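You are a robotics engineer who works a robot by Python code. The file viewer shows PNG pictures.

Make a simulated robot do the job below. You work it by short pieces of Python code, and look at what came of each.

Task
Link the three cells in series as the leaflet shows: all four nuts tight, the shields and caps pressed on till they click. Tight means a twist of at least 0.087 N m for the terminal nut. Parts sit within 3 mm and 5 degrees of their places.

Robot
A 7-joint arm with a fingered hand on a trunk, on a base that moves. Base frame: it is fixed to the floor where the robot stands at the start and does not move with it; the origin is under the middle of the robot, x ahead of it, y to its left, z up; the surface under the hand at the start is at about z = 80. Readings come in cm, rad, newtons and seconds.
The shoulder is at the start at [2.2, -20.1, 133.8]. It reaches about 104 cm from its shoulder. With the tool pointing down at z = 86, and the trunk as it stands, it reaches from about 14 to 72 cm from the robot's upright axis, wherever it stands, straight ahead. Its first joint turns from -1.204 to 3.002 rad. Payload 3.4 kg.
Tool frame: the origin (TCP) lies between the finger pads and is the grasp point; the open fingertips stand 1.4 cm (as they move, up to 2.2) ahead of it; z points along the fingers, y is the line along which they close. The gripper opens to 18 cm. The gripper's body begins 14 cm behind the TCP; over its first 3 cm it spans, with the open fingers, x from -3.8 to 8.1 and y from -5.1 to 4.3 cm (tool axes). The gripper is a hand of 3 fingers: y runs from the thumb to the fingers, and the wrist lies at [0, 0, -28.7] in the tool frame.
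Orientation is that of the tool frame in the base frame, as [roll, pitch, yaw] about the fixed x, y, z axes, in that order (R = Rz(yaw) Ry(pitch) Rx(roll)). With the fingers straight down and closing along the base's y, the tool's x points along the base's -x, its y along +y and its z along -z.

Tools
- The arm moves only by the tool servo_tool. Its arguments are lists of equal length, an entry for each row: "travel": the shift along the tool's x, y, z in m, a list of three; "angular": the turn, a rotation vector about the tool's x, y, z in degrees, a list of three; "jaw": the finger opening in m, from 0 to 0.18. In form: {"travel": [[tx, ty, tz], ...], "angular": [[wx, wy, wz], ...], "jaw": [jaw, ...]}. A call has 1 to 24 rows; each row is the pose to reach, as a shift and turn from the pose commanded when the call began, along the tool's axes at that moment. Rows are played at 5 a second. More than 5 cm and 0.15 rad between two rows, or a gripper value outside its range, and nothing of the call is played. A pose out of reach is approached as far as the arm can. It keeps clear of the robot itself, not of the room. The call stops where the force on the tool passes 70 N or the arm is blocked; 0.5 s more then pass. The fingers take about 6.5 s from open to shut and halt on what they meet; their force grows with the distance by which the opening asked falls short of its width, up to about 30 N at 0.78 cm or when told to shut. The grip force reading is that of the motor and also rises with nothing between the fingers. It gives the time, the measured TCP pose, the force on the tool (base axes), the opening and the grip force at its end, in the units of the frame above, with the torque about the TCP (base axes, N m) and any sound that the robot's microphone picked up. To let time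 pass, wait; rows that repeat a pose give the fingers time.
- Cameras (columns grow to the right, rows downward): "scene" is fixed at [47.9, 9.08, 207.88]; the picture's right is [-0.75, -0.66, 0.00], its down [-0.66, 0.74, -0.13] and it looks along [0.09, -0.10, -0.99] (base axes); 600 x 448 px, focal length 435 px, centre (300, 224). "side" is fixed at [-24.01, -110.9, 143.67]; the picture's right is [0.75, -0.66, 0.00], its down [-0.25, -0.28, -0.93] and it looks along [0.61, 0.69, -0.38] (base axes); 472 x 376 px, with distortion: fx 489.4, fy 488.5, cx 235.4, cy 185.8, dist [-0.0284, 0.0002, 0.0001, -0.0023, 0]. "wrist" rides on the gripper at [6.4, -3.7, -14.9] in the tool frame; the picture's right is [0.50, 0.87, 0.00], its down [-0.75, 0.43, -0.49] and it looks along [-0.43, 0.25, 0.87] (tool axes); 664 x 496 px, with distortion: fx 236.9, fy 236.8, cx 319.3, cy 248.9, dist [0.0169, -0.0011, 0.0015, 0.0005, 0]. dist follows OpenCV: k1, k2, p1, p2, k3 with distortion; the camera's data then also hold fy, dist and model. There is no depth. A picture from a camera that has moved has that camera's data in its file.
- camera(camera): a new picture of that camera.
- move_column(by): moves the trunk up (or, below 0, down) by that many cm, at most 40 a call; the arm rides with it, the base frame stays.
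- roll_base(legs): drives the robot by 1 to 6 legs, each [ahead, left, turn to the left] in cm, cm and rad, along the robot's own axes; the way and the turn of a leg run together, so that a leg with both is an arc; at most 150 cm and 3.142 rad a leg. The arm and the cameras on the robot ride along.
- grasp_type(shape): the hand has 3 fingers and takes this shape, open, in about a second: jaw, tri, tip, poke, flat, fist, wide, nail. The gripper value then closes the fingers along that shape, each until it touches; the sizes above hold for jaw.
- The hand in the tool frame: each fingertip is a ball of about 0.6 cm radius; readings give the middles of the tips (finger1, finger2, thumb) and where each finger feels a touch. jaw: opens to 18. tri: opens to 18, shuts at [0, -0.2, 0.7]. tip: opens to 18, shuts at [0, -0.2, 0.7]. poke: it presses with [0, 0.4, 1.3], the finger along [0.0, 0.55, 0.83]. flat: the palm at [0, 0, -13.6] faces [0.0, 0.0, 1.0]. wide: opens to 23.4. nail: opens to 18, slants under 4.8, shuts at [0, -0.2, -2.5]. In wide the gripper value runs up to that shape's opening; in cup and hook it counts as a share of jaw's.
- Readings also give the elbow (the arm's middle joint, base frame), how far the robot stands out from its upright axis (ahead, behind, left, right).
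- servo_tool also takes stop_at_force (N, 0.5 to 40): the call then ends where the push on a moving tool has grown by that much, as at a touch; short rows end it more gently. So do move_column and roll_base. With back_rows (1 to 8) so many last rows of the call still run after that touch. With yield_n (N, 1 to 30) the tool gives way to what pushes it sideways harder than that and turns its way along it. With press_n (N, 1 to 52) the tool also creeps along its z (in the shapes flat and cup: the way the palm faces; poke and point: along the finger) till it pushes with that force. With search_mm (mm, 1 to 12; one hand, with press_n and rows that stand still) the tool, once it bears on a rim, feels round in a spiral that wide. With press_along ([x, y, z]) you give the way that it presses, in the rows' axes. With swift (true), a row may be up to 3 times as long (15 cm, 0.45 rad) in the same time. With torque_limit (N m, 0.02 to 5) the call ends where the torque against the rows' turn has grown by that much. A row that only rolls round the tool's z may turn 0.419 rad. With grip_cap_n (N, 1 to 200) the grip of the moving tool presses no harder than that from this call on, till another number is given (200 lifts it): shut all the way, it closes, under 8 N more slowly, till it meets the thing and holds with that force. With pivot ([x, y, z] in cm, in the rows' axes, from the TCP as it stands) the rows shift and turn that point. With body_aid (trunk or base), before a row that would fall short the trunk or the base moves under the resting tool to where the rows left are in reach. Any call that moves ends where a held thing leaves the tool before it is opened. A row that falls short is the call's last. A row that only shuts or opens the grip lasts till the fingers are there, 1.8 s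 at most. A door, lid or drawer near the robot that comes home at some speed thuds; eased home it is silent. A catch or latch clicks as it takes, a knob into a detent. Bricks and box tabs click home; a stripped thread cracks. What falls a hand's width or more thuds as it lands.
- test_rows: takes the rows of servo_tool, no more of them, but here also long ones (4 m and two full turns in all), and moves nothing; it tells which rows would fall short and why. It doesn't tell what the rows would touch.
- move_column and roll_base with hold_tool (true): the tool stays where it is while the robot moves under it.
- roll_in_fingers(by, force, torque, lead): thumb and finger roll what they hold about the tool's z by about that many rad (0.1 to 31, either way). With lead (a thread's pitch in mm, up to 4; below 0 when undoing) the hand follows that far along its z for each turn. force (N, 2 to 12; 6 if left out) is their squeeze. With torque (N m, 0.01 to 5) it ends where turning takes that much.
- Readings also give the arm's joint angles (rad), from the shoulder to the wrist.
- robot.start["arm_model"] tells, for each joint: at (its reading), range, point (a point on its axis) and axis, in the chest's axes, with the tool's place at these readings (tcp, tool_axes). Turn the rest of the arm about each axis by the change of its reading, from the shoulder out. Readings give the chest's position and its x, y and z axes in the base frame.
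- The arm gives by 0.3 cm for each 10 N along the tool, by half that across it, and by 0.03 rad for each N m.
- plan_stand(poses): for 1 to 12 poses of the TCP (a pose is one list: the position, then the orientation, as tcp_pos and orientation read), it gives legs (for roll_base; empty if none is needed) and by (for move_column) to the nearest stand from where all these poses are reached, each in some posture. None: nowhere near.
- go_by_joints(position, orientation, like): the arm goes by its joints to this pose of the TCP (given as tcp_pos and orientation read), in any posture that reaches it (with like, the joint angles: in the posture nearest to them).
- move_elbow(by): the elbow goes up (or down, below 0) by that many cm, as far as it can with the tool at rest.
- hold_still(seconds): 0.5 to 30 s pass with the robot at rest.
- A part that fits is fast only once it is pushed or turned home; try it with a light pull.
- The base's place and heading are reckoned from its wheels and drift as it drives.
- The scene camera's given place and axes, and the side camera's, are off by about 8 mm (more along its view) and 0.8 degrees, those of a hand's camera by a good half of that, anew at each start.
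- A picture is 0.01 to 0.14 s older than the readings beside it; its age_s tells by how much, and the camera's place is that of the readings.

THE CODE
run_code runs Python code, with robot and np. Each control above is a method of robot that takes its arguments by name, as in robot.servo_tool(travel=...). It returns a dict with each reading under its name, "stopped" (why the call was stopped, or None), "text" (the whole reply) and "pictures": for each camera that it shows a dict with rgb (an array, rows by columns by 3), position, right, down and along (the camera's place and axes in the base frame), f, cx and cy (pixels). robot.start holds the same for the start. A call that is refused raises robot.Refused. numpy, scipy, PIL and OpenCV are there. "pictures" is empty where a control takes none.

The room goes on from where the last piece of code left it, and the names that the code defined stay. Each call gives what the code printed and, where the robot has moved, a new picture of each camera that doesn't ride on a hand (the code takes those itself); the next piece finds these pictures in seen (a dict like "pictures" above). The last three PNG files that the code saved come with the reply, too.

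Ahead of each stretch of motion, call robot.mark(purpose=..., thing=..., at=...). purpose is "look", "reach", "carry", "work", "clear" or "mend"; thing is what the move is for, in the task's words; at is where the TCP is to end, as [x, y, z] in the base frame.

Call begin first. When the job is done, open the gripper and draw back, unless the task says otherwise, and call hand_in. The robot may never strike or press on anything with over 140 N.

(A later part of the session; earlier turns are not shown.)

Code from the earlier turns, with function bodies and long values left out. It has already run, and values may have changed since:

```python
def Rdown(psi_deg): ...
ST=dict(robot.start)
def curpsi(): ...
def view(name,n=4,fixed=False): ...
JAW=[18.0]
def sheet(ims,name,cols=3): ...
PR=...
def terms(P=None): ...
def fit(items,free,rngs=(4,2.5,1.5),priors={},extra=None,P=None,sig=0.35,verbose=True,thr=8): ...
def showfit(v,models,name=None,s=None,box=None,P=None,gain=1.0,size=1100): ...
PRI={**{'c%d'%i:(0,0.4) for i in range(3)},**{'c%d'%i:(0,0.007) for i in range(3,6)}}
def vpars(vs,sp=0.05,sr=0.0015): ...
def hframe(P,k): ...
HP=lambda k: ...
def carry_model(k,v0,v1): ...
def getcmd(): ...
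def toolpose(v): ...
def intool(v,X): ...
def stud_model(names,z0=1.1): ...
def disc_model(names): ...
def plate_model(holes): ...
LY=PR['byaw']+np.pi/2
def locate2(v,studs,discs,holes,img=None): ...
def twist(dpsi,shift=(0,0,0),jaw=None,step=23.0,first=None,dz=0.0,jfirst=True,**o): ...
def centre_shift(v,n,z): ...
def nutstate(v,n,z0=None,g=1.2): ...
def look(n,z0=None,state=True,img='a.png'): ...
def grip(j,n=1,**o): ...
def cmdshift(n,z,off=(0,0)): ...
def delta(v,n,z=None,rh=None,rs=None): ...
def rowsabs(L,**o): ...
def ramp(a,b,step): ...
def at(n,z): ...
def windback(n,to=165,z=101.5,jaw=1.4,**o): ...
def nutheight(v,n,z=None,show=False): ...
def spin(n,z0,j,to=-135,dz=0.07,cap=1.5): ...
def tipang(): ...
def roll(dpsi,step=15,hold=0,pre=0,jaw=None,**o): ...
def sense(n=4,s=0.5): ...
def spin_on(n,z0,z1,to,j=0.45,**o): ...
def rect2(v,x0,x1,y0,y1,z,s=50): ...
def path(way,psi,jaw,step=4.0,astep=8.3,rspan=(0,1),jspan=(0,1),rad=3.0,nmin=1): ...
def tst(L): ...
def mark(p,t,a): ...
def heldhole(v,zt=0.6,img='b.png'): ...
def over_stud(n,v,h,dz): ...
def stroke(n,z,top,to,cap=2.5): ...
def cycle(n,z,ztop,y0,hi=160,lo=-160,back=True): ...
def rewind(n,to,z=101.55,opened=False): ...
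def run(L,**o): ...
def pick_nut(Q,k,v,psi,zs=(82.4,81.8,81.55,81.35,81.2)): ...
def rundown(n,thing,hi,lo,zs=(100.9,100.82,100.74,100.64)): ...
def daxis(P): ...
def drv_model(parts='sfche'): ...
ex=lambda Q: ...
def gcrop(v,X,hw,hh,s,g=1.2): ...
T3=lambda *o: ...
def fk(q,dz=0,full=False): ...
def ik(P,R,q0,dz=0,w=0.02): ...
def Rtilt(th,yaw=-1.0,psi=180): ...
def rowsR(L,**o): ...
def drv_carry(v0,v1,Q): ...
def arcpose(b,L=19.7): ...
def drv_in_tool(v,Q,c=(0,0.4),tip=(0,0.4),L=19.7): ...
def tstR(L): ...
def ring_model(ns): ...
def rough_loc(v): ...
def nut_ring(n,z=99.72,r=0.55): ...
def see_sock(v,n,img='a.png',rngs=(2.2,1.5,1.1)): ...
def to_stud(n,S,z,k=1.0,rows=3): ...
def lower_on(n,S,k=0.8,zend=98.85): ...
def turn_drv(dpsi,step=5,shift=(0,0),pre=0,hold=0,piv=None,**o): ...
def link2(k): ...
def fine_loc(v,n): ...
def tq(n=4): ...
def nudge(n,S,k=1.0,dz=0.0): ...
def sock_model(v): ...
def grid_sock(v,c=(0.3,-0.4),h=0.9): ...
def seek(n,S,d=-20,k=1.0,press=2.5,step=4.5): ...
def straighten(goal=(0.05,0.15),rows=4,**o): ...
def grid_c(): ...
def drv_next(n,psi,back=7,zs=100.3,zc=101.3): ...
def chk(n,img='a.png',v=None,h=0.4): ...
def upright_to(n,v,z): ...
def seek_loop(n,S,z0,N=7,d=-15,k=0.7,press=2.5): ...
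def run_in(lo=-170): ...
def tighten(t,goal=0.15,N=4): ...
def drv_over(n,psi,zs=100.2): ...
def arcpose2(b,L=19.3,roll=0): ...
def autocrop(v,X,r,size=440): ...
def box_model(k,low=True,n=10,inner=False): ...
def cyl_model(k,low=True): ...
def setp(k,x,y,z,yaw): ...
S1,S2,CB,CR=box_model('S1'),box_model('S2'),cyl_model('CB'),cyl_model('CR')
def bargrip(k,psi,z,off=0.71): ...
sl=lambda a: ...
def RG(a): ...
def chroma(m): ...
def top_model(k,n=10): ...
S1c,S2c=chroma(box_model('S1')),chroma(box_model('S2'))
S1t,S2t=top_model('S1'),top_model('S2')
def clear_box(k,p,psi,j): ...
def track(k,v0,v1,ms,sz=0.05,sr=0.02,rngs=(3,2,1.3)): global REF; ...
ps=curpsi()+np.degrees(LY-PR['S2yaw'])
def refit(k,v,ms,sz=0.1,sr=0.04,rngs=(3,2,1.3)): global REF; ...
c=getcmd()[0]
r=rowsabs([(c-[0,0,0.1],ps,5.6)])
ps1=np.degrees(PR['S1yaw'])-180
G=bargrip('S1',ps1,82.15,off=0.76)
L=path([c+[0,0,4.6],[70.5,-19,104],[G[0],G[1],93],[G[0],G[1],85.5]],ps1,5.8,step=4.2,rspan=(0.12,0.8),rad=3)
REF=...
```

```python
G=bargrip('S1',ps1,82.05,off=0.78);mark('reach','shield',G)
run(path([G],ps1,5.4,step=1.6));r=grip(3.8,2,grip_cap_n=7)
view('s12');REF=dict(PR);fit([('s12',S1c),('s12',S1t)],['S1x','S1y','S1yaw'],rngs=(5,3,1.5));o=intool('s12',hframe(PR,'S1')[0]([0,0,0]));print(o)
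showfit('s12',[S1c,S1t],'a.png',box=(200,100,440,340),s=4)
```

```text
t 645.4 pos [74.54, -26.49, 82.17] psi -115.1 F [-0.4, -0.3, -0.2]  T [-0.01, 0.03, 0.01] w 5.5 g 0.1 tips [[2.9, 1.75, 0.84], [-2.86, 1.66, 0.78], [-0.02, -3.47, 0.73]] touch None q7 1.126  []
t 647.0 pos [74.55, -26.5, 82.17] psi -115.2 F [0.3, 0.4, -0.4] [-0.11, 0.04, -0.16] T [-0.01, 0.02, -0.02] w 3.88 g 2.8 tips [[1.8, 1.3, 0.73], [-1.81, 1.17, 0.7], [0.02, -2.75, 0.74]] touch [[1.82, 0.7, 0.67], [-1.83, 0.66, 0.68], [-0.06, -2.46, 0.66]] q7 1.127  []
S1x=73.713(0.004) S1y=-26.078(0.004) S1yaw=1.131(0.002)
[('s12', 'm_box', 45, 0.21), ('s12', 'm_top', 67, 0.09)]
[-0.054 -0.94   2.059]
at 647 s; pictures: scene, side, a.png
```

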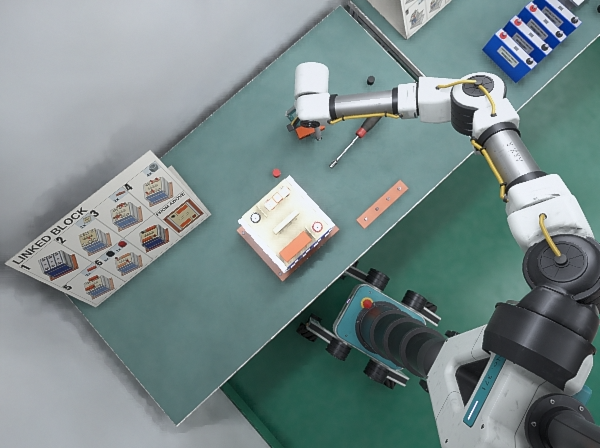

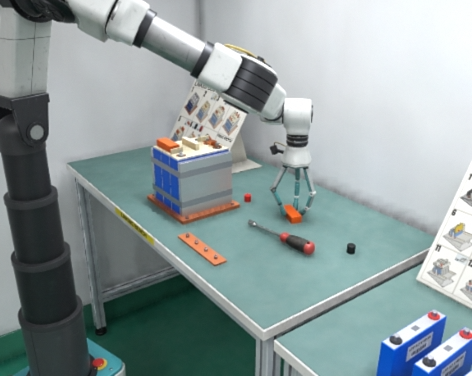

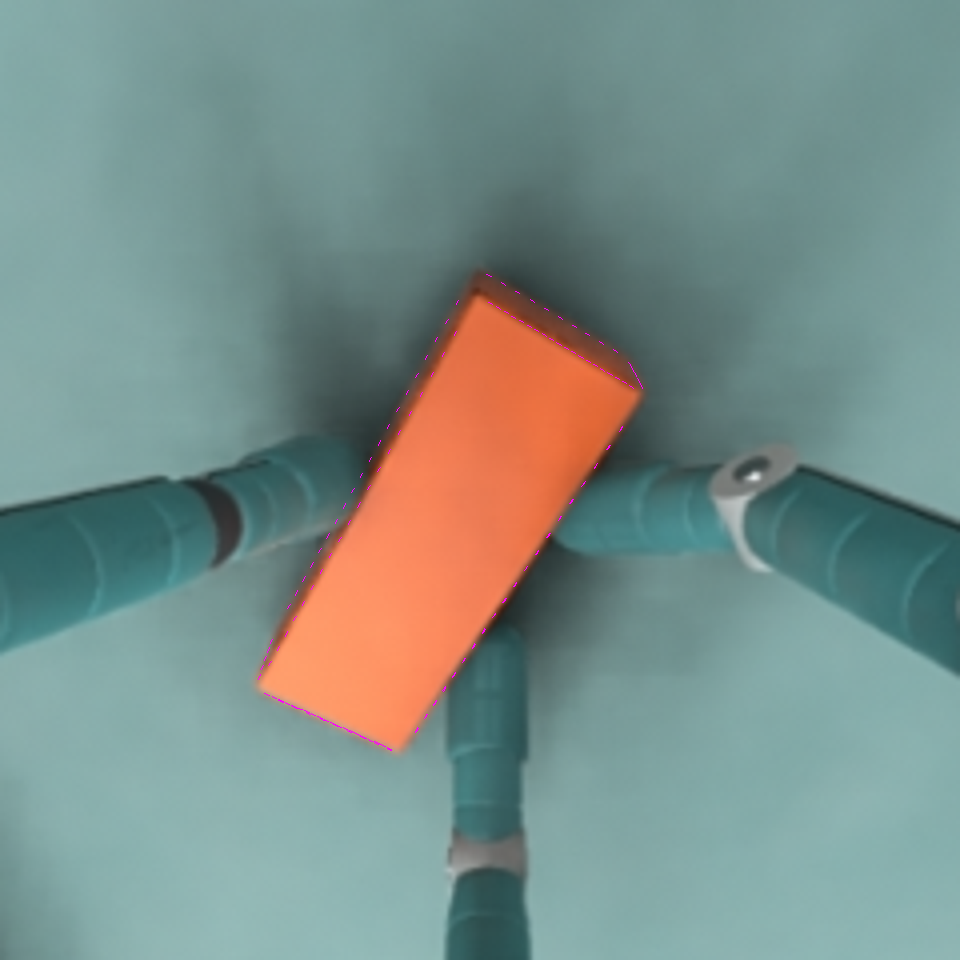

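```python
r=robot.camera(camera='wrist');print(r.get('grasp_force'),r.get('fingertips'))
TF=np.array([64.19,-2.24]);ps=curpsi()+np.degrees(LY-PR['S1yaw']);Gf=np.r_[TF,98.27]-Rdown(ps).apply(o);print(Gf,ps)
c=getcmd()[0];L=[(c+[0,0,0.8],ps1,JAW[0])]+path([[c[0],c[1],92],[70,-15,105],[Gf[0],Gf[1],104.9],[Gf[0],Gf[1],102.8]],ps,JAW[0],step=4.2,rspan=(0.1,0.8))
if tst(L):
    mark('carry','shield',Gf);run(L)
    view('s13');rough_loc('s13');locate2('s13',['fl'],['nr','fl'],[],None);track('S1','s12','s13',[S1t,S1c],rngs=(4,2,1.3))
    showfit('s13',[S1c,S1t,S2t,plate_model([]),disc_model(['nr','fl']),stud_model(['fl','nr'])],'a.png',size=1300)
```

```text
None None
[ 65.13   -2.282 100.329] -95.89306906391937
13 every row is in reach
fingertips at the last pose, as now bent (base frame): [[66.6, -0.6, 102.0], [66.2, -4.2, 102.0], [62.4, -2.0, 102.0]]
t 650.2 pos [65.0, -2.33, 102.8] psi -96.1 F [0.2, -0.7, -0.3]  T [-0.01, 0.03, 0.01] w 4.04 g 7.3 tips [[1.78, 1.04, 0.6], [-1.82, 1.12, 0.62], [-0.06, -2.78, 0.6]] touch [[1.84, 0.58, 0.56], [-1.79, 0.61, 0.67], [0.04, -2.39, 0.62]] q7 1.471  []
s13_0=-0.109(0.024) s13_1=0.088(0.022) s13_2=-0.114(0.017) s13_3=-0.000(0.001) s13_4=0.000(0.001) s13_5=0.000(0.001) qx=58.420(0.014) qy=0.955(0.009) qyaw=-0.106(0.001)
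[('s13', 'm_pl', 35, 0.25), ('s13', 'm_studs', 13, 0.24), ('s13', 'm_disc', 48, 0.42)]
plate shift -0.039971488866065386 0.010992141538798683 tool [ 65.111  -2.342 102.858] [ 3.141 -0.     1.468]
S1x=64.150(0.009) S1y=-2.320(0.014) S1z=100.773(0.024) S1rx=0.017(0.005) S1ry=-0.008(0.004) S1yaw=1.469(0.002)
[('s13', 'm_top', 69, 0.13), ('s13', 'm_box', 47, 0.29)]
in tool [-0.077 -0.959  2.085]
at 650 s; pictures: scene, side, a.png
```

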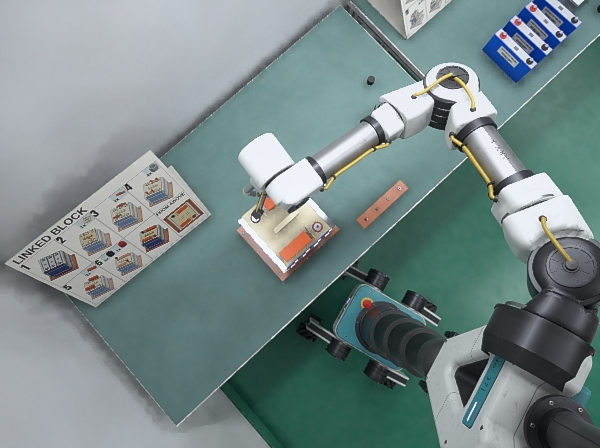

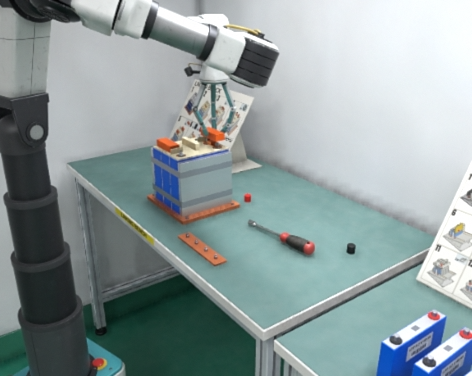

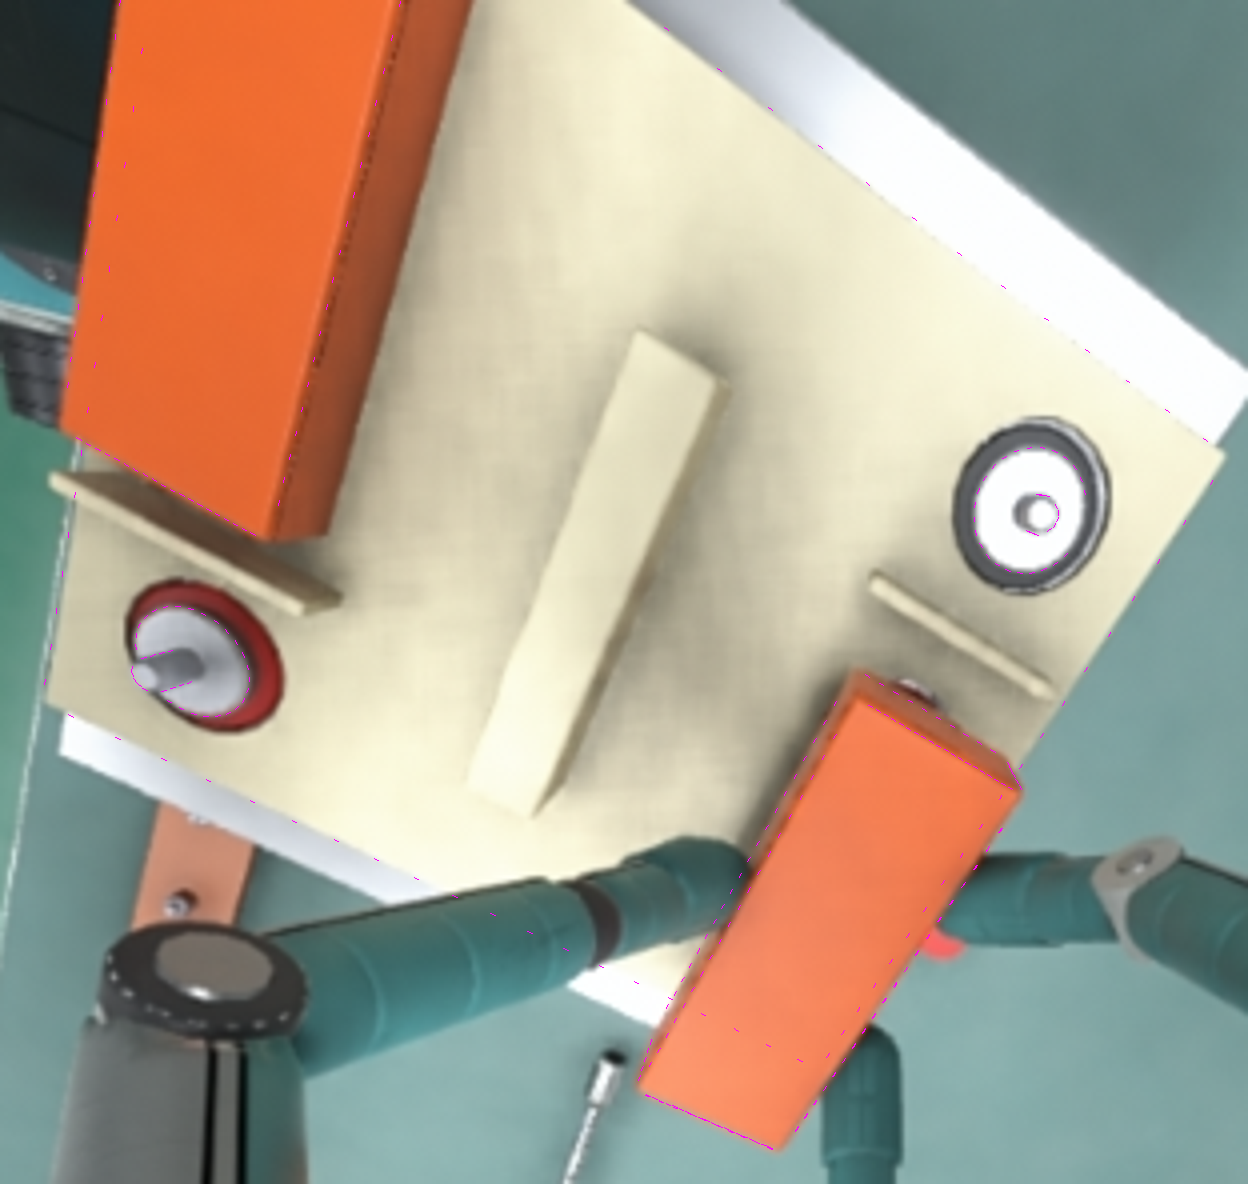

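```python
c=getcmd()[0];p=c+[0.03,0.05,0];z0=2.05
mark('carry','shield',[p[0],p[1],98.27+z0])
r=rowsabs([([p[0],p[1],z0+z],ps,JAW[0]) for z in (100.3,99.8,99.3,98.9,98.6,98.35,98.15)],stop_at_force=4)
view('s14');rough_loc('s14');locate2('s14',['fl'],['nr','fl'],[],None);track('S1','s13','s14',[S1t,S1c],sz=0.3,sr=0.06,rngs=(5,3,2,1.3))
showfit('s14',[S1c,S1t,disc_model(['fl'])],'a.png',size=900)
```

```text
t 651.9 pos [65.16, -2.19, 100.48] psi -96.1 F [-1.7, 0.0, 1.2]  T [-0.01, 0.01, -0.04] w 4.08 g 6.9 tips [[1.78, 1.08, 0.63], [-1.79, 1.06, 0.58], [-0.06, -2.78, 0.6]] touch [[1.76, 0.58, 0.59], [-1.79, 0.55, 0.64], [0.02, -2.44, 0.6]] q7 1.459  []
s14_0=-0.026(0.022) s14_1=0.006(0.019) s14_2=-0.096(0.012) s14_3=0.000(0.001) s14_4=0.000(0.001) s14_5=-0.001(0.001) qx=58.489(0.008) qy=0.952(0.008) qyaw=-0.105(0.001)
[('s14', 'm_pl', 40, 0.09), ('s14', 'm_studs', 13, 0.09), ('s14', 'm_disc', 48, 0.23)]
plate shift 0.02918787191968164 0.007867305840071892 tool [ 65.283  -2.244 100.508] [-3.14   0.001  1.466]
S1x=64.459(0.009) S1y=-2.340(0.016) S1z=98.241(0.027) S1rx=-0.063(0.005) S1ry=0.023(0.005) S1yaw=1.460(0.002)
[('s14', 'm_top', 69, 0.23), ('s14', 'm_box', 57, 0.39)]
in tool [-0.18  -0.804  2.268]
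at 652 s; pictures: scene, side, a.png
```

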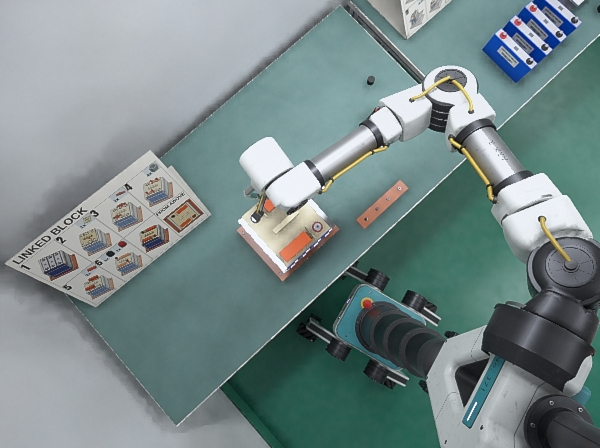

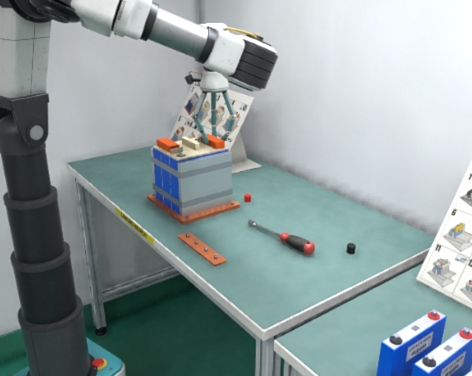

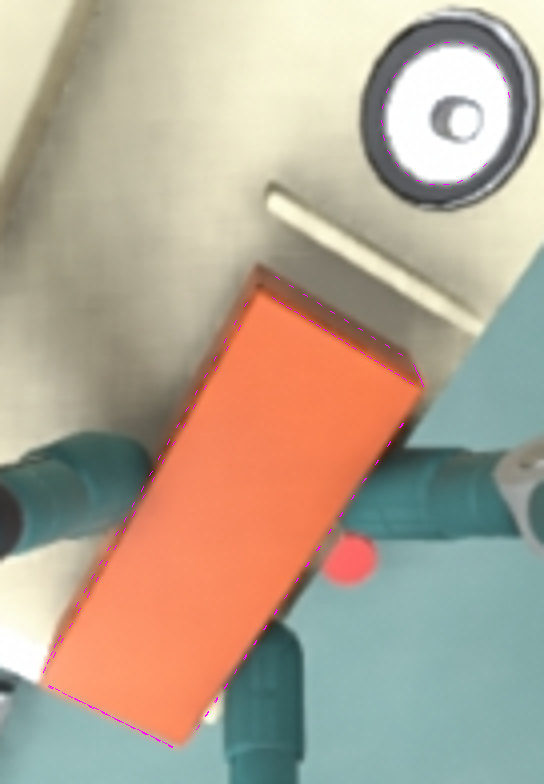

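```python
PR.update(S1x=64.30,S1y=-2.22,S1z=98.42,S1rx=0.01,S1ry=0.,S1yaw=1.467);refit('S1','s14',[S1t,S1c],sz=0.05,sr=0.02,rngs=(1.6,1.2))
c=getcmd()[0];d=np.clip(np.array([64.2,-2.22])-[PR['S1x'],PR['S1y']],-0.15,0.15);print(c,d)
mark('work','shield',c-[0,0,0.1])
r=rowsabs([([c[0]+d[0],c[1]+d[1],c[2]-z],ps,JAW[0]) for z in (0.02,0.15,0.28,0.4,0.5,0.56)],stop_at_force=12)
view('s15');rough_loc('s15');locate2('s15',['fl'],['nr','fl'],[],None);PR.update(S1x=64.2,S1y=-2.22,S1z=98.29,S1rx=0,S1ry=0);refit('S1','s15',[S1t,S1c],rngs=(2.2,1.3))
showfit('s15',[S1c,S1t,disc_model(['fl'])],'a.png',size=900)
```

```text
S1x=64.266(0.014) S1y=-2.215(0.011) S1z=98.434(0.020) S1rx=0.023(0.007) S1ry=-0.002(0.003) S1yaw=1.467(0.002)
[('s14', 'm_top', 68, 0.11), ('s14', 'm_box', 40, 0.12)]
in tool [-0.076 -1.01   2.076]
[ 65.148  -2.166 100.203] [-0.066 -0.005]
t 653.3 pos [65.16, -2.25, 100.13] psi -96.1 F [-1.3, -0.1, 9.3]  T [-0.03, 0.08, 0.02] w 4.17 g 7.2 tips [[1.78, 1.08, 0.63], [-1.79, 1.06, 0.58], [0.02, -2.89, 0.57]] touch [[1.83, 0.47, 0.67], [-1.83, 0.48, 0.59], [-0.02, -2.52, 0.55]] q7 1.454  ['heard: snap']
s15_0=-0.074(0.022) s15_1=0.028(0.019) s15_2=-0.117(0.013) s15_3=0.000(0.001) s15_4=-0.000(0.001) s15_5=-0.001(0.001) qx=58.492(0.008) qy=0.952(0.008) qyaw=-0.105(0.001)
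[('s15', 'm_pl', 40, 0.12), ('s15', 'm_studs', 13, 0.14), ('s15', 'm_disc', 47, 0.28)]
plate shift 0.03216428974392471 0.007923611249763152 tool [ 65.292  -2.247 100.242] [-3.141 -0.001  1.467]
S1x=64.229(0.015) S1y=-2.235(0.013) S1z=98.296(0.022) S1rx=0.016(0.007) S1ry=0.001(0.004) S1yaw=1.468(0.002)
[('s15', 'm_top', 68, 0.12), ('s15', 'm_box', 42, 0.19)]
in tool [-0.101 -1.057  1.947]
at 653 s; pictures: scene, side, a.png
```

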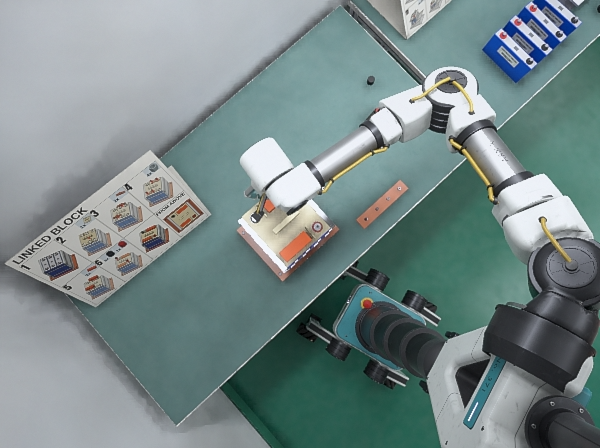

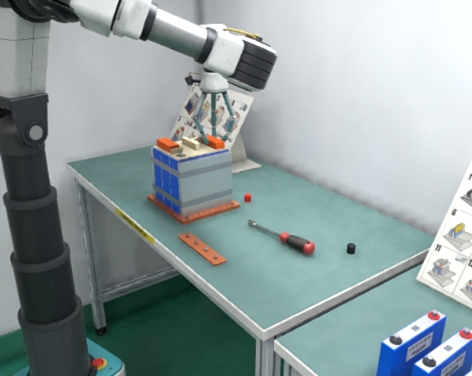

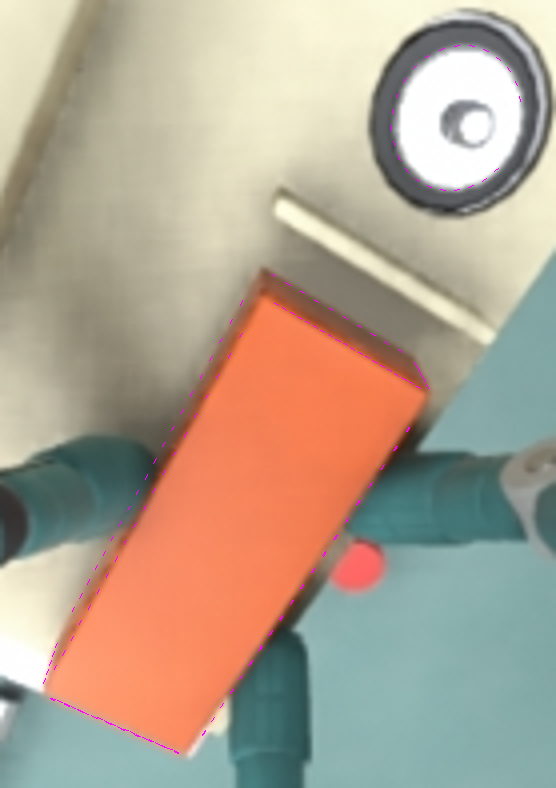

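```python
c=getcmd()[0];print(c)
mark('work','shield',c+[0,0,0.75])
r=rowsabs([(c+[0,0,z],ps,JAW[0]) for z in (0.35,0.62,0.76)],stop_at_force=13)
view('s16');rough_loc('s16');locate2('s16',['fl'],['nr','fl'],[],None);refit('S1','s16',[S1t,S1c],rngs=(2,1.3))
sheet([gcrop('s16',[*terms()['fl'][:2],99],34,34,9,1.0),gcrop('s16',[*terms()['nr'][:2],99],34,34,9,1.0)],'a.png',2)
print({k:round(PR[k],3) for k in ['Tz','sh','sr','st','hd2','rd2','ph','qz']})
```

```text
[65.048 -2.196 99.693]
t 654.3 pos [65.3, -2.32, 100.35] psi -96.1 F [-1.5, 1.3, -2.1]  T [0.02, -0.01, -0.05] w 4.1 g 6.9 tips [[1.78, 1.08, 0.63], [-1.79, 1.06, 0.58], [0.02, -2.89, 0.57]] touch [[1.8, 0.61, 0.61], [-1.75, 0.61, 0.56], [0.03, -2.5, 0.59]] q7 1.457  []
s16_0=0.133(0.022) s16_1=0.047(0.019) s16_2=0.015(0.013) s16_3=0.000(0.001) s16_4=0.001(0.001) s16_5=-0.001(0.001) qx=58.476(0.008) qy=0.951(0.009) qyaw=-0.105(0.001)
[('s16', 'm_pl', 34, 0.1), ('s16', 'm_studs', 13, 0.09), ('s16', 'm_disc', 48, 0.34)]
plate shift 0.015912272375473435 0.006753830705687025 tool [ 65.263  -2.276 100.339] [-3.137 -0.001  1.466]
S1x=64.212(0.015) S1y=-2.220(0.012) S1z=98.293(0.021) S1rx=0.021(0.007) S1ry=-0.001(0.003) S1yaw=1.468(0.002)
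[('s16', 'm_top', 69, 0.12), ('s16', 'm_box', 41, 0.15)]
in tool [-0.057 -1.042  2.051]
{'Tz': 99.764, 'sh': 2.026, 'sr': 0.289, 'st': 0.25, 'hd2': 0.71, 'rd2': 0.988, 'ph': 1.406, 'qz': 98.27}
at 654 s; pictures: scene, side, a.png
```

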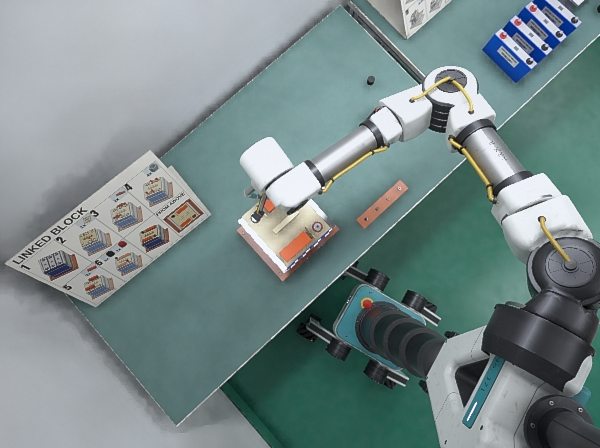

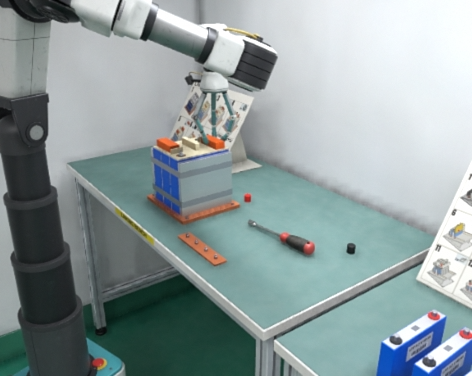

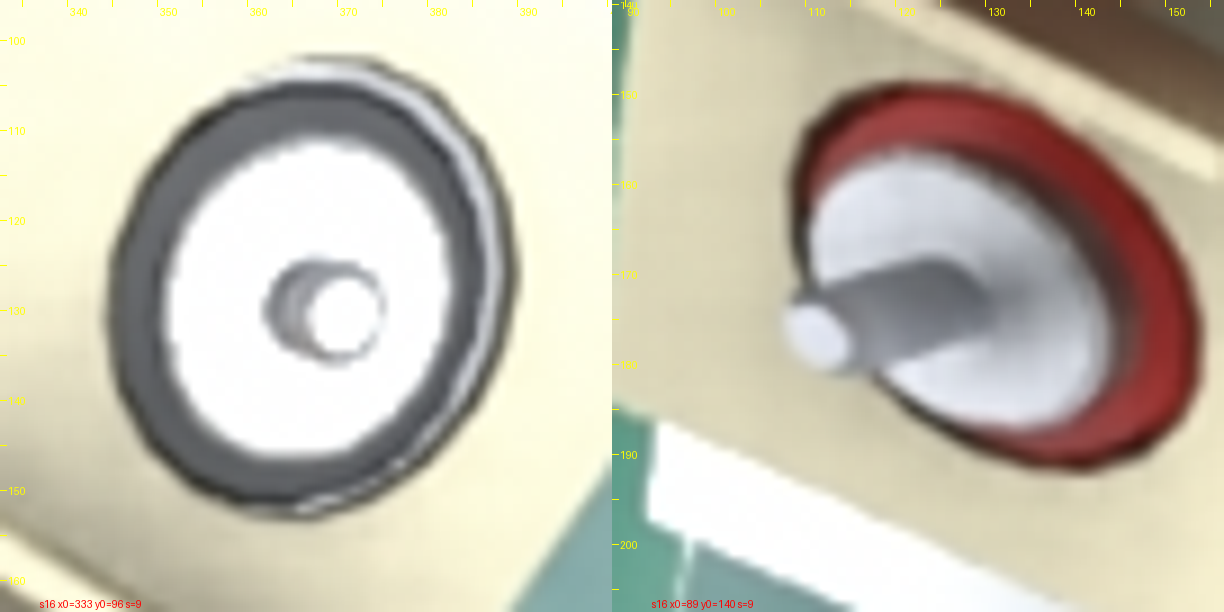

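```python
c=getcmd()[0];mark('clear','shield',c+[0,0,3.5])
r=rowsabs([(c-[0,0,0.05],ps,5.6),(c-[0,0,0.05],ps,5.6)])
G=np.array([PR['CBx'],PR['CBy'],82.1]);pb=-10
L=path([c+[0,0,4.6],[69,-38,101],[G[0],G[1],91],[G[0],G[1],85.3]],pb,3.8,step=4.2,rspan=(0.06,0.92),jspan=(0.15,0.8),rad=3)
for l in L[:3]: print(np.round(l[0],1),round(l[1]))
if not r['stopped'] and not any(ST.get('touch') or []) and tst(L+[(G,pb,3.6)]):
    mark('reach','black cap',G);run(L)
    view('s17');REF=dict(PR);print([round(PR[k],3) for k in['CBx','CBy']]);Q3=dict(PR);fit([('s17',CB)],['CBx','CBy','Cr','Ch'],rngs=(4,2,1.5),P=Q3)
    showfit('s17',[CB],'a.png',box=(270,165,370,265),s=9,P=Q3)
```

```text
t 655.6 pos [65.21, -2.28, 100.55] psi -96.1 F [-0.1, 0.5, 0.1]  T [-0.05, 0.04, 0.0] w 5.48 g 0.1 tips [[2.9, 1.74, 0.66], [-2.84, 1.74, 0.7], [-0.02, -3.47, 0.77]] touch None q7 1.459  []
[ 65.1  -2.2 102.4] -96
[ 65.3  -4.7 104.7] -92
[ 65.8  -8.7 104.3] -85
17 every row is in reach
fingertips at the last pose, as now bent (base frame): [[67.7, -47.7, 81.4], [73.4, -48.7, 81.4], [69.6, -53.2, 81.3]]
t 659.4 pos [70.3, -49.74, 85.22] psi -10.1 F [-0.1, -0.2, 0.4]  T [0.02, 0.02, -0.02] w 3.73 g 0.0 tips [[2.16, 1.12, 0.77], [-2.23, 1.22, 0.78], [-0.03, -2.52, 0.83]] touch None q7 -1.133  []
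[70.182, -49.851]
CBx=70.151(0.019) CBy=-49.903(0.010) Cr=1.075(0.011) Ch=2.010(0.068)
[('s17', 'm_cyl', 42, 0.14)]
at 659 s; pictures: scene, side, a.png
```

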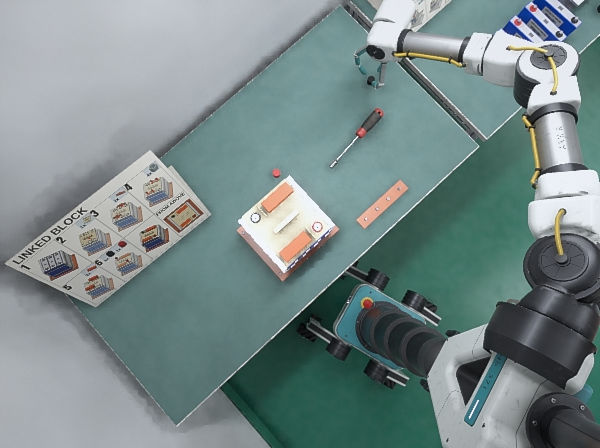

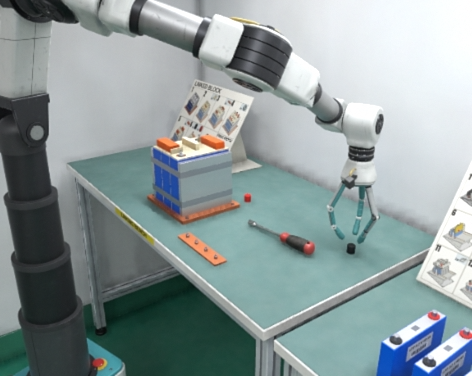

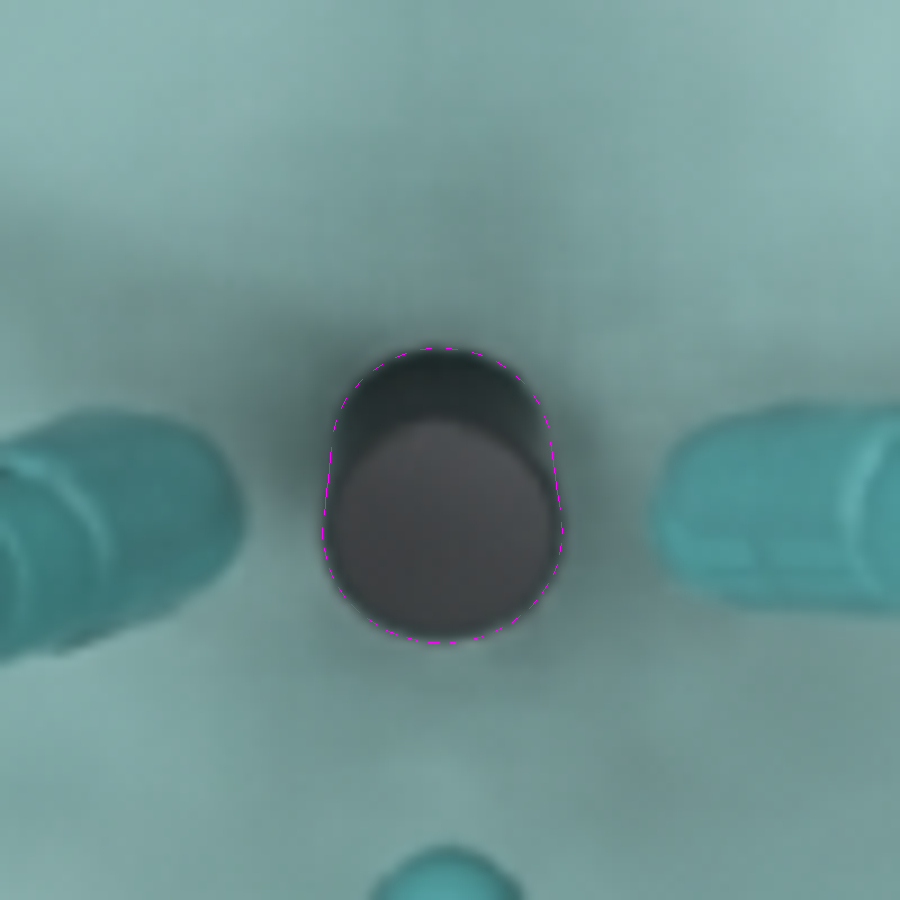

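```python
G=np.array([70.15,-49.89,82.05]);mark('reach','black cap',G)
run(path([G],pb,3.3,step=1.6));r=grip(1.4,2,grip_cap_n=7)
view('s18');REF=dict(PR);fit([('s18',CB)],['CBx','CBy'],rngs=(4,2,1.5));o=intool('s18',hframe(PR,'CB')[0]([0,0,0]));print(o)
showfit('s18',[CB],'a.png',box=(270,175,370,275),s=9)
```

```text
t 660.6 pos [70.2, -49.86, 81.9] psi -10.1 F [-0.7, -0.3, 0.1]  T [-0.01, -0.02, -0.01] w 3.2 g 0.0 tips [[1.98, 1.21, 0.8], [-1.92, 1.1, 0.69], [0.04, -2.25, 0.84]] touch None q7 -1.173  []
t 661.8 pos [70.22, -49.85, 81.9] psi -10.1 F [-1.1, 0.0, 0.1] [-0.05, -0.28, 0.12] T [0.04, 0.01, 0.04] w 1.97 g 7.0 tips [[1.21, 0.89, 0.73], [-1.29, 0.72, 0.7], [-0.01, -1.37, 0.63]] touch [[0.85, 0.53, 0.72], [-0.85, 0.59, 0.62], [0.12, -1.0, 0.47]] q7 -1.173  []
CBx=70.241(0.020) CBy=-49.837(0.014)
[('s18', 'm_cyl', 10, 0.28)]
[0.043 0.011 1.791]
at 662 s; pictures: scene, side, a.png
```

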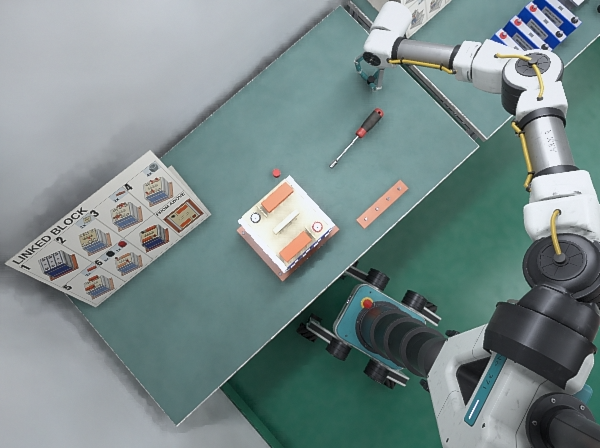

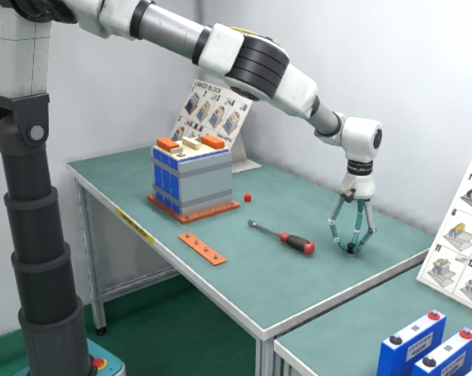

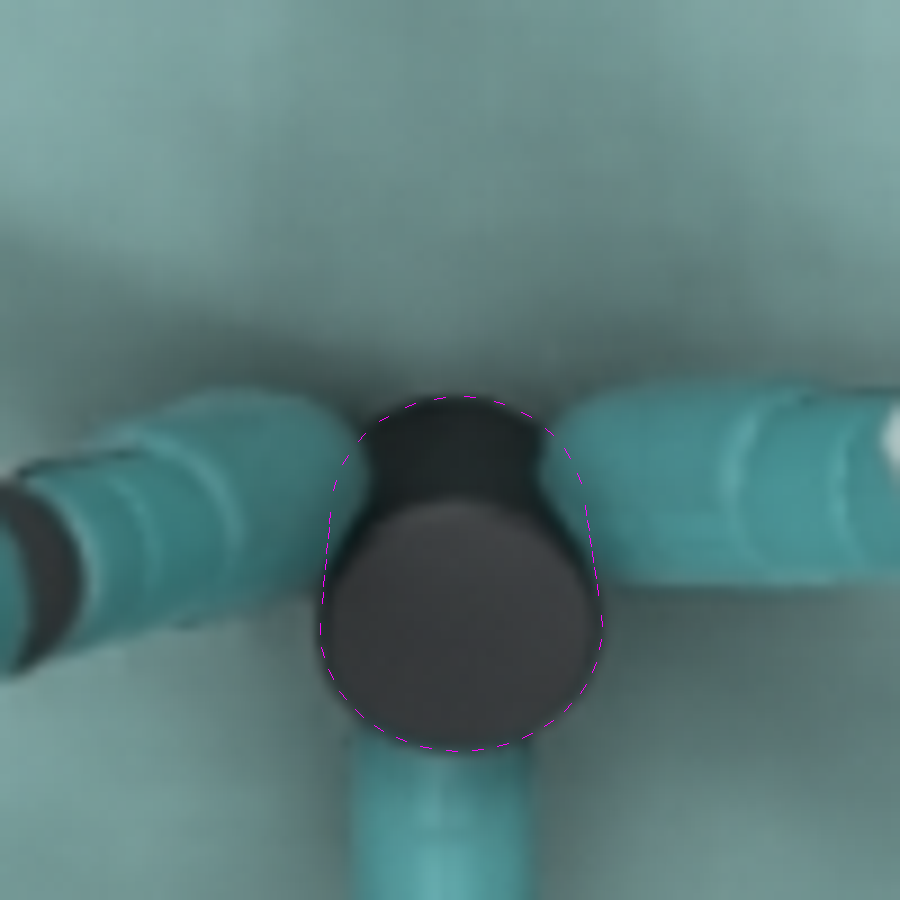

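```python
T=terms()['fl'];pf=54;Gf=np.r_[T[:2],98.55]-Rdown(pf).apply(o);Gf[0]-=0.08;print(Gf)
c=getcmd()[0];L=[(c+[0,0,0.8],pb,JAW[0])]+path([[c[0],c[1],90],[66.8,-16,105],[Gf[0],Gf[1],104.9],[Gf[0],Gf[1],102.7]],pf,JAW[0],step=4.2,rspan=(0.05,0.85))
if tst(L):
    mark('carry','black cap',Gf);run(L)
    view('s19')
    def loc3(v,discs,studs):
        global REF
        REF=dict(PR);Qq=dict(PR);fr=vpars([v],0.12,0.0013)
        ms=[plate_model([]),S1t,S2t]+([disc_model(discs)] if discs else [])+([stud_model(studs)] if studs else [])
        fit([(v,m) for m in ms],fr,rngs=(3,2,1.3),priors=dict(PRI),P=Qq)
        for k in fr: PR[k]=Qq[k]
        print('tool',toolpose(v)[0],'cmd',getcmd()[0]);return ms
    PR.update(S1rx=0,S1ry=0,S2rx=0,S2ry=0,S1z=98.28,S2z=98.28,S1x=64.24)
    ms=loc3('s19',['nr'],[]);carry_model('CB','s18','s19');REF=dict(PR);print([round(PR[k],3) for k in HP('CB')])
    showfit('s19',ms+[CB],'a.png',box=(0,0,664,496),s=2);showfit('s19',[CB,disc_model(['fl']),stud_model(['fl'])],'b.png',box=(280,190,360,270),s=11)
```

```text
[ 64.938   5.276 100.341]
19 every row is in reach
fingertips at the last pose, as now bent (base frame): [[63.6, 4.8, 102.0], [65.1, 6.8, 102.0], [66.1, 4.5, 102.1]]
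t 666.4 pos [64.9, 5.41, 102.68] psi 54.1 F [-0.6, 0.2, 0.0]  T [-0.02, -0.02, 0.0] w 1.83 g 7.5 tips [[1.31, 0.83, 0.75], [-1.29, 0.72, 0.7], [-0.04, -1.48, 0.66]] touch [[0.87, 0.59, 0.63], [-0.85, 0.62, 0.65], [0.04, -1.01, 0.56]] q7 -1.047  []
s19_0=-0.018(0.015) s19_1=-0.033(0.016) s19_2=0.125(0.010) s19_3=0.003(0.001) s19_4=0.002(0.001) s19_5=0.001(0.001)
[('s19', 'm_pl', 39, 0.42), ('s19', 'm_top', 80, 0.1), ('s19', 'm_top', 71, 0.19), ('s19', 'm_disc', 24, 0.14)]
tool [ 64.926   5.324 102.661] cmd [ 64.915   5.314 102.703]
[64.887, 5.296, 100.87, 0.004, -0.001, 1.121]
at 666 s; pictures: scene, side, a.png, b.png
```

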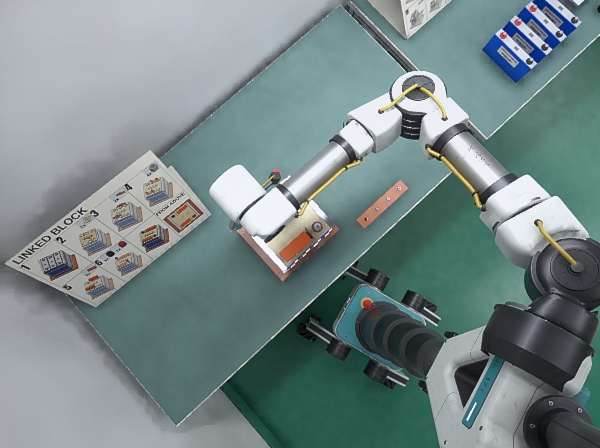

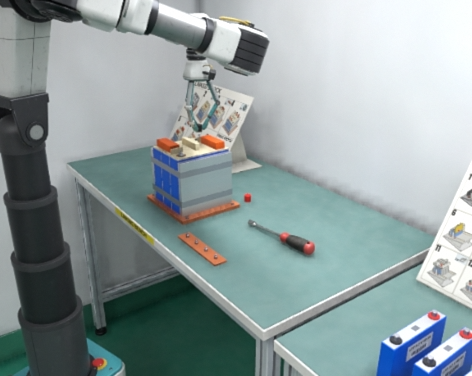

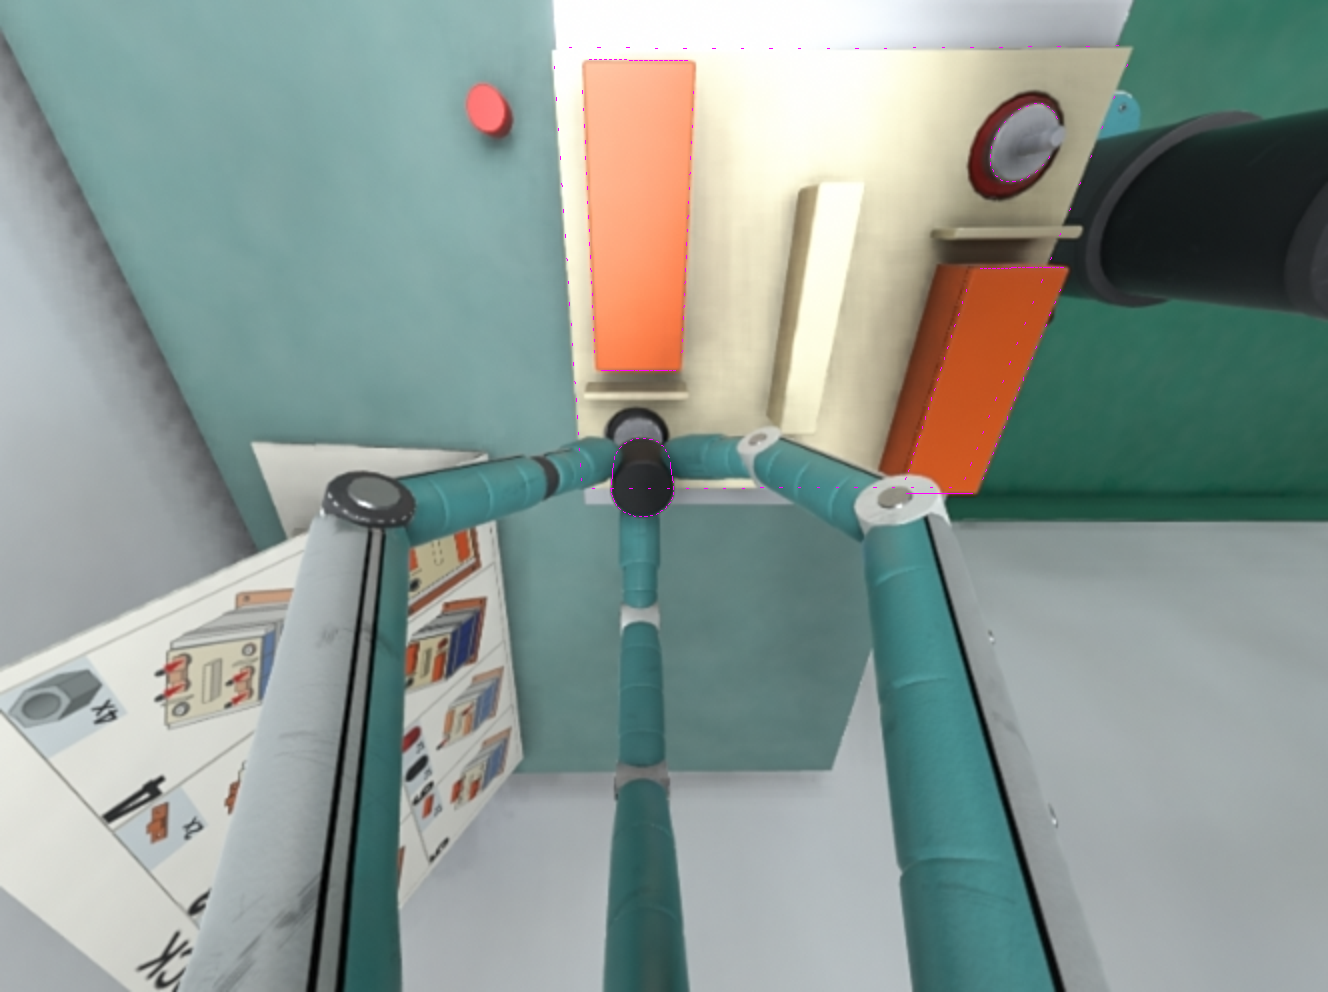

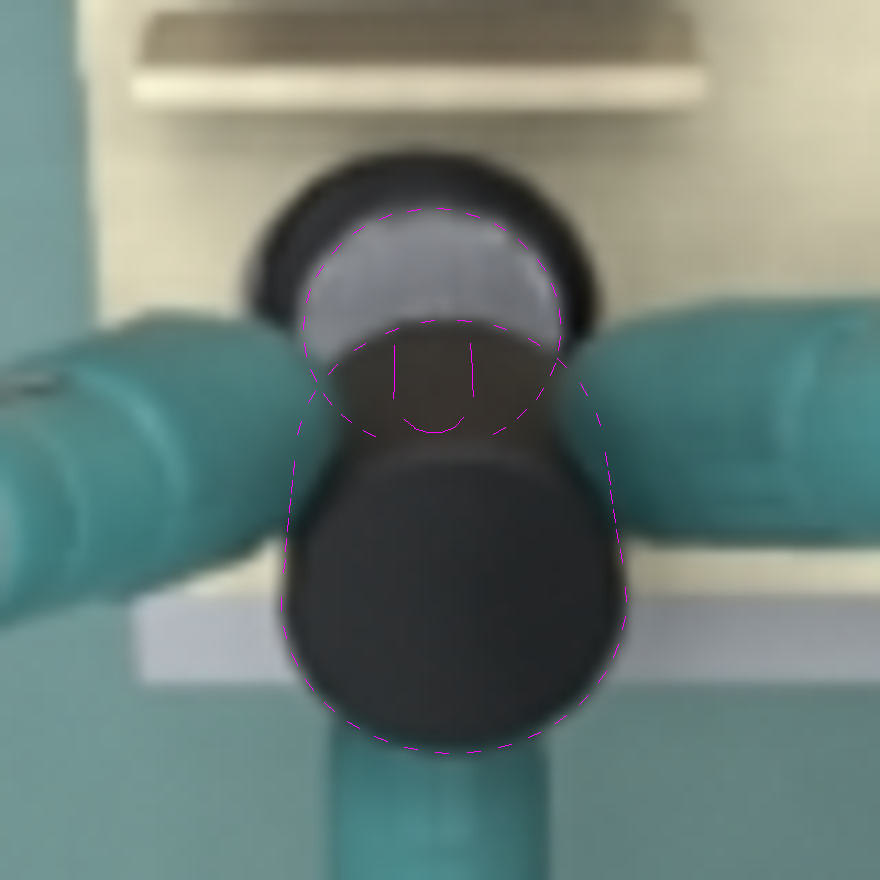

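```python
c=getcmd()[0];p=c+[0.05,-0.05,0];z0=1.82
mark('carry','black cap',[p[0],p[1],98.55+z0])
r=rowsabs([([p[0],p[1],z0+z],pf,JAW[0]) for z in (100.4,100.05,99.7,99.3,98.95,98.7)],stop_at_force=3)
view('s20');ms=loc3('s20',['nr'],[]);carry_model('CB','s19','s20');REF=dict(PR);print([round(PR[k],3) for k in HP('CB')])
showfit('s20',[CB,disc_model(['fl'])],'b.png',box=(280,190,360,270),s=11)
```

```text
t 668.5 pos [65.03, 5.25, 100.6] psi 54.1 F [0.5, 0.5, 0.7]  T [0.05, -0.01, 0.0] w 1.75 g 7.1 tips [[1.28, 0.67, 0.64], [-1.21, 0.67, 0.71], [-0.04, -1.48, 0.66]] touch [[1.01, 0.52, 0.68], [-0.87, 0.61, 0.66], [0.1, -1.05, 0.72]] q7 -1.059  []
s20_0=0.023(0.012) s20_1=0.004(0.013) s20_2=0.019(0.008) s20_3=0.003(0.001) s20_4=0.000(0.001) s20_5=0.001(0.000)
[('s20', 'm_pl', 45, 0.48), ('s20', 'm_top', 80, 0.14), ('s20', 'm_top', 77, 0.24), ('s20', 'm_disc', 24, 0.16)]
tool [ 65.009   5.273 100.59 ] cmd [ 64.902   5.269 100.47 ]
[64.973, 5.242, 98.799, 0.001, -0.0, 1.122]
at 669 s; pictures: scene, side, b.png
```

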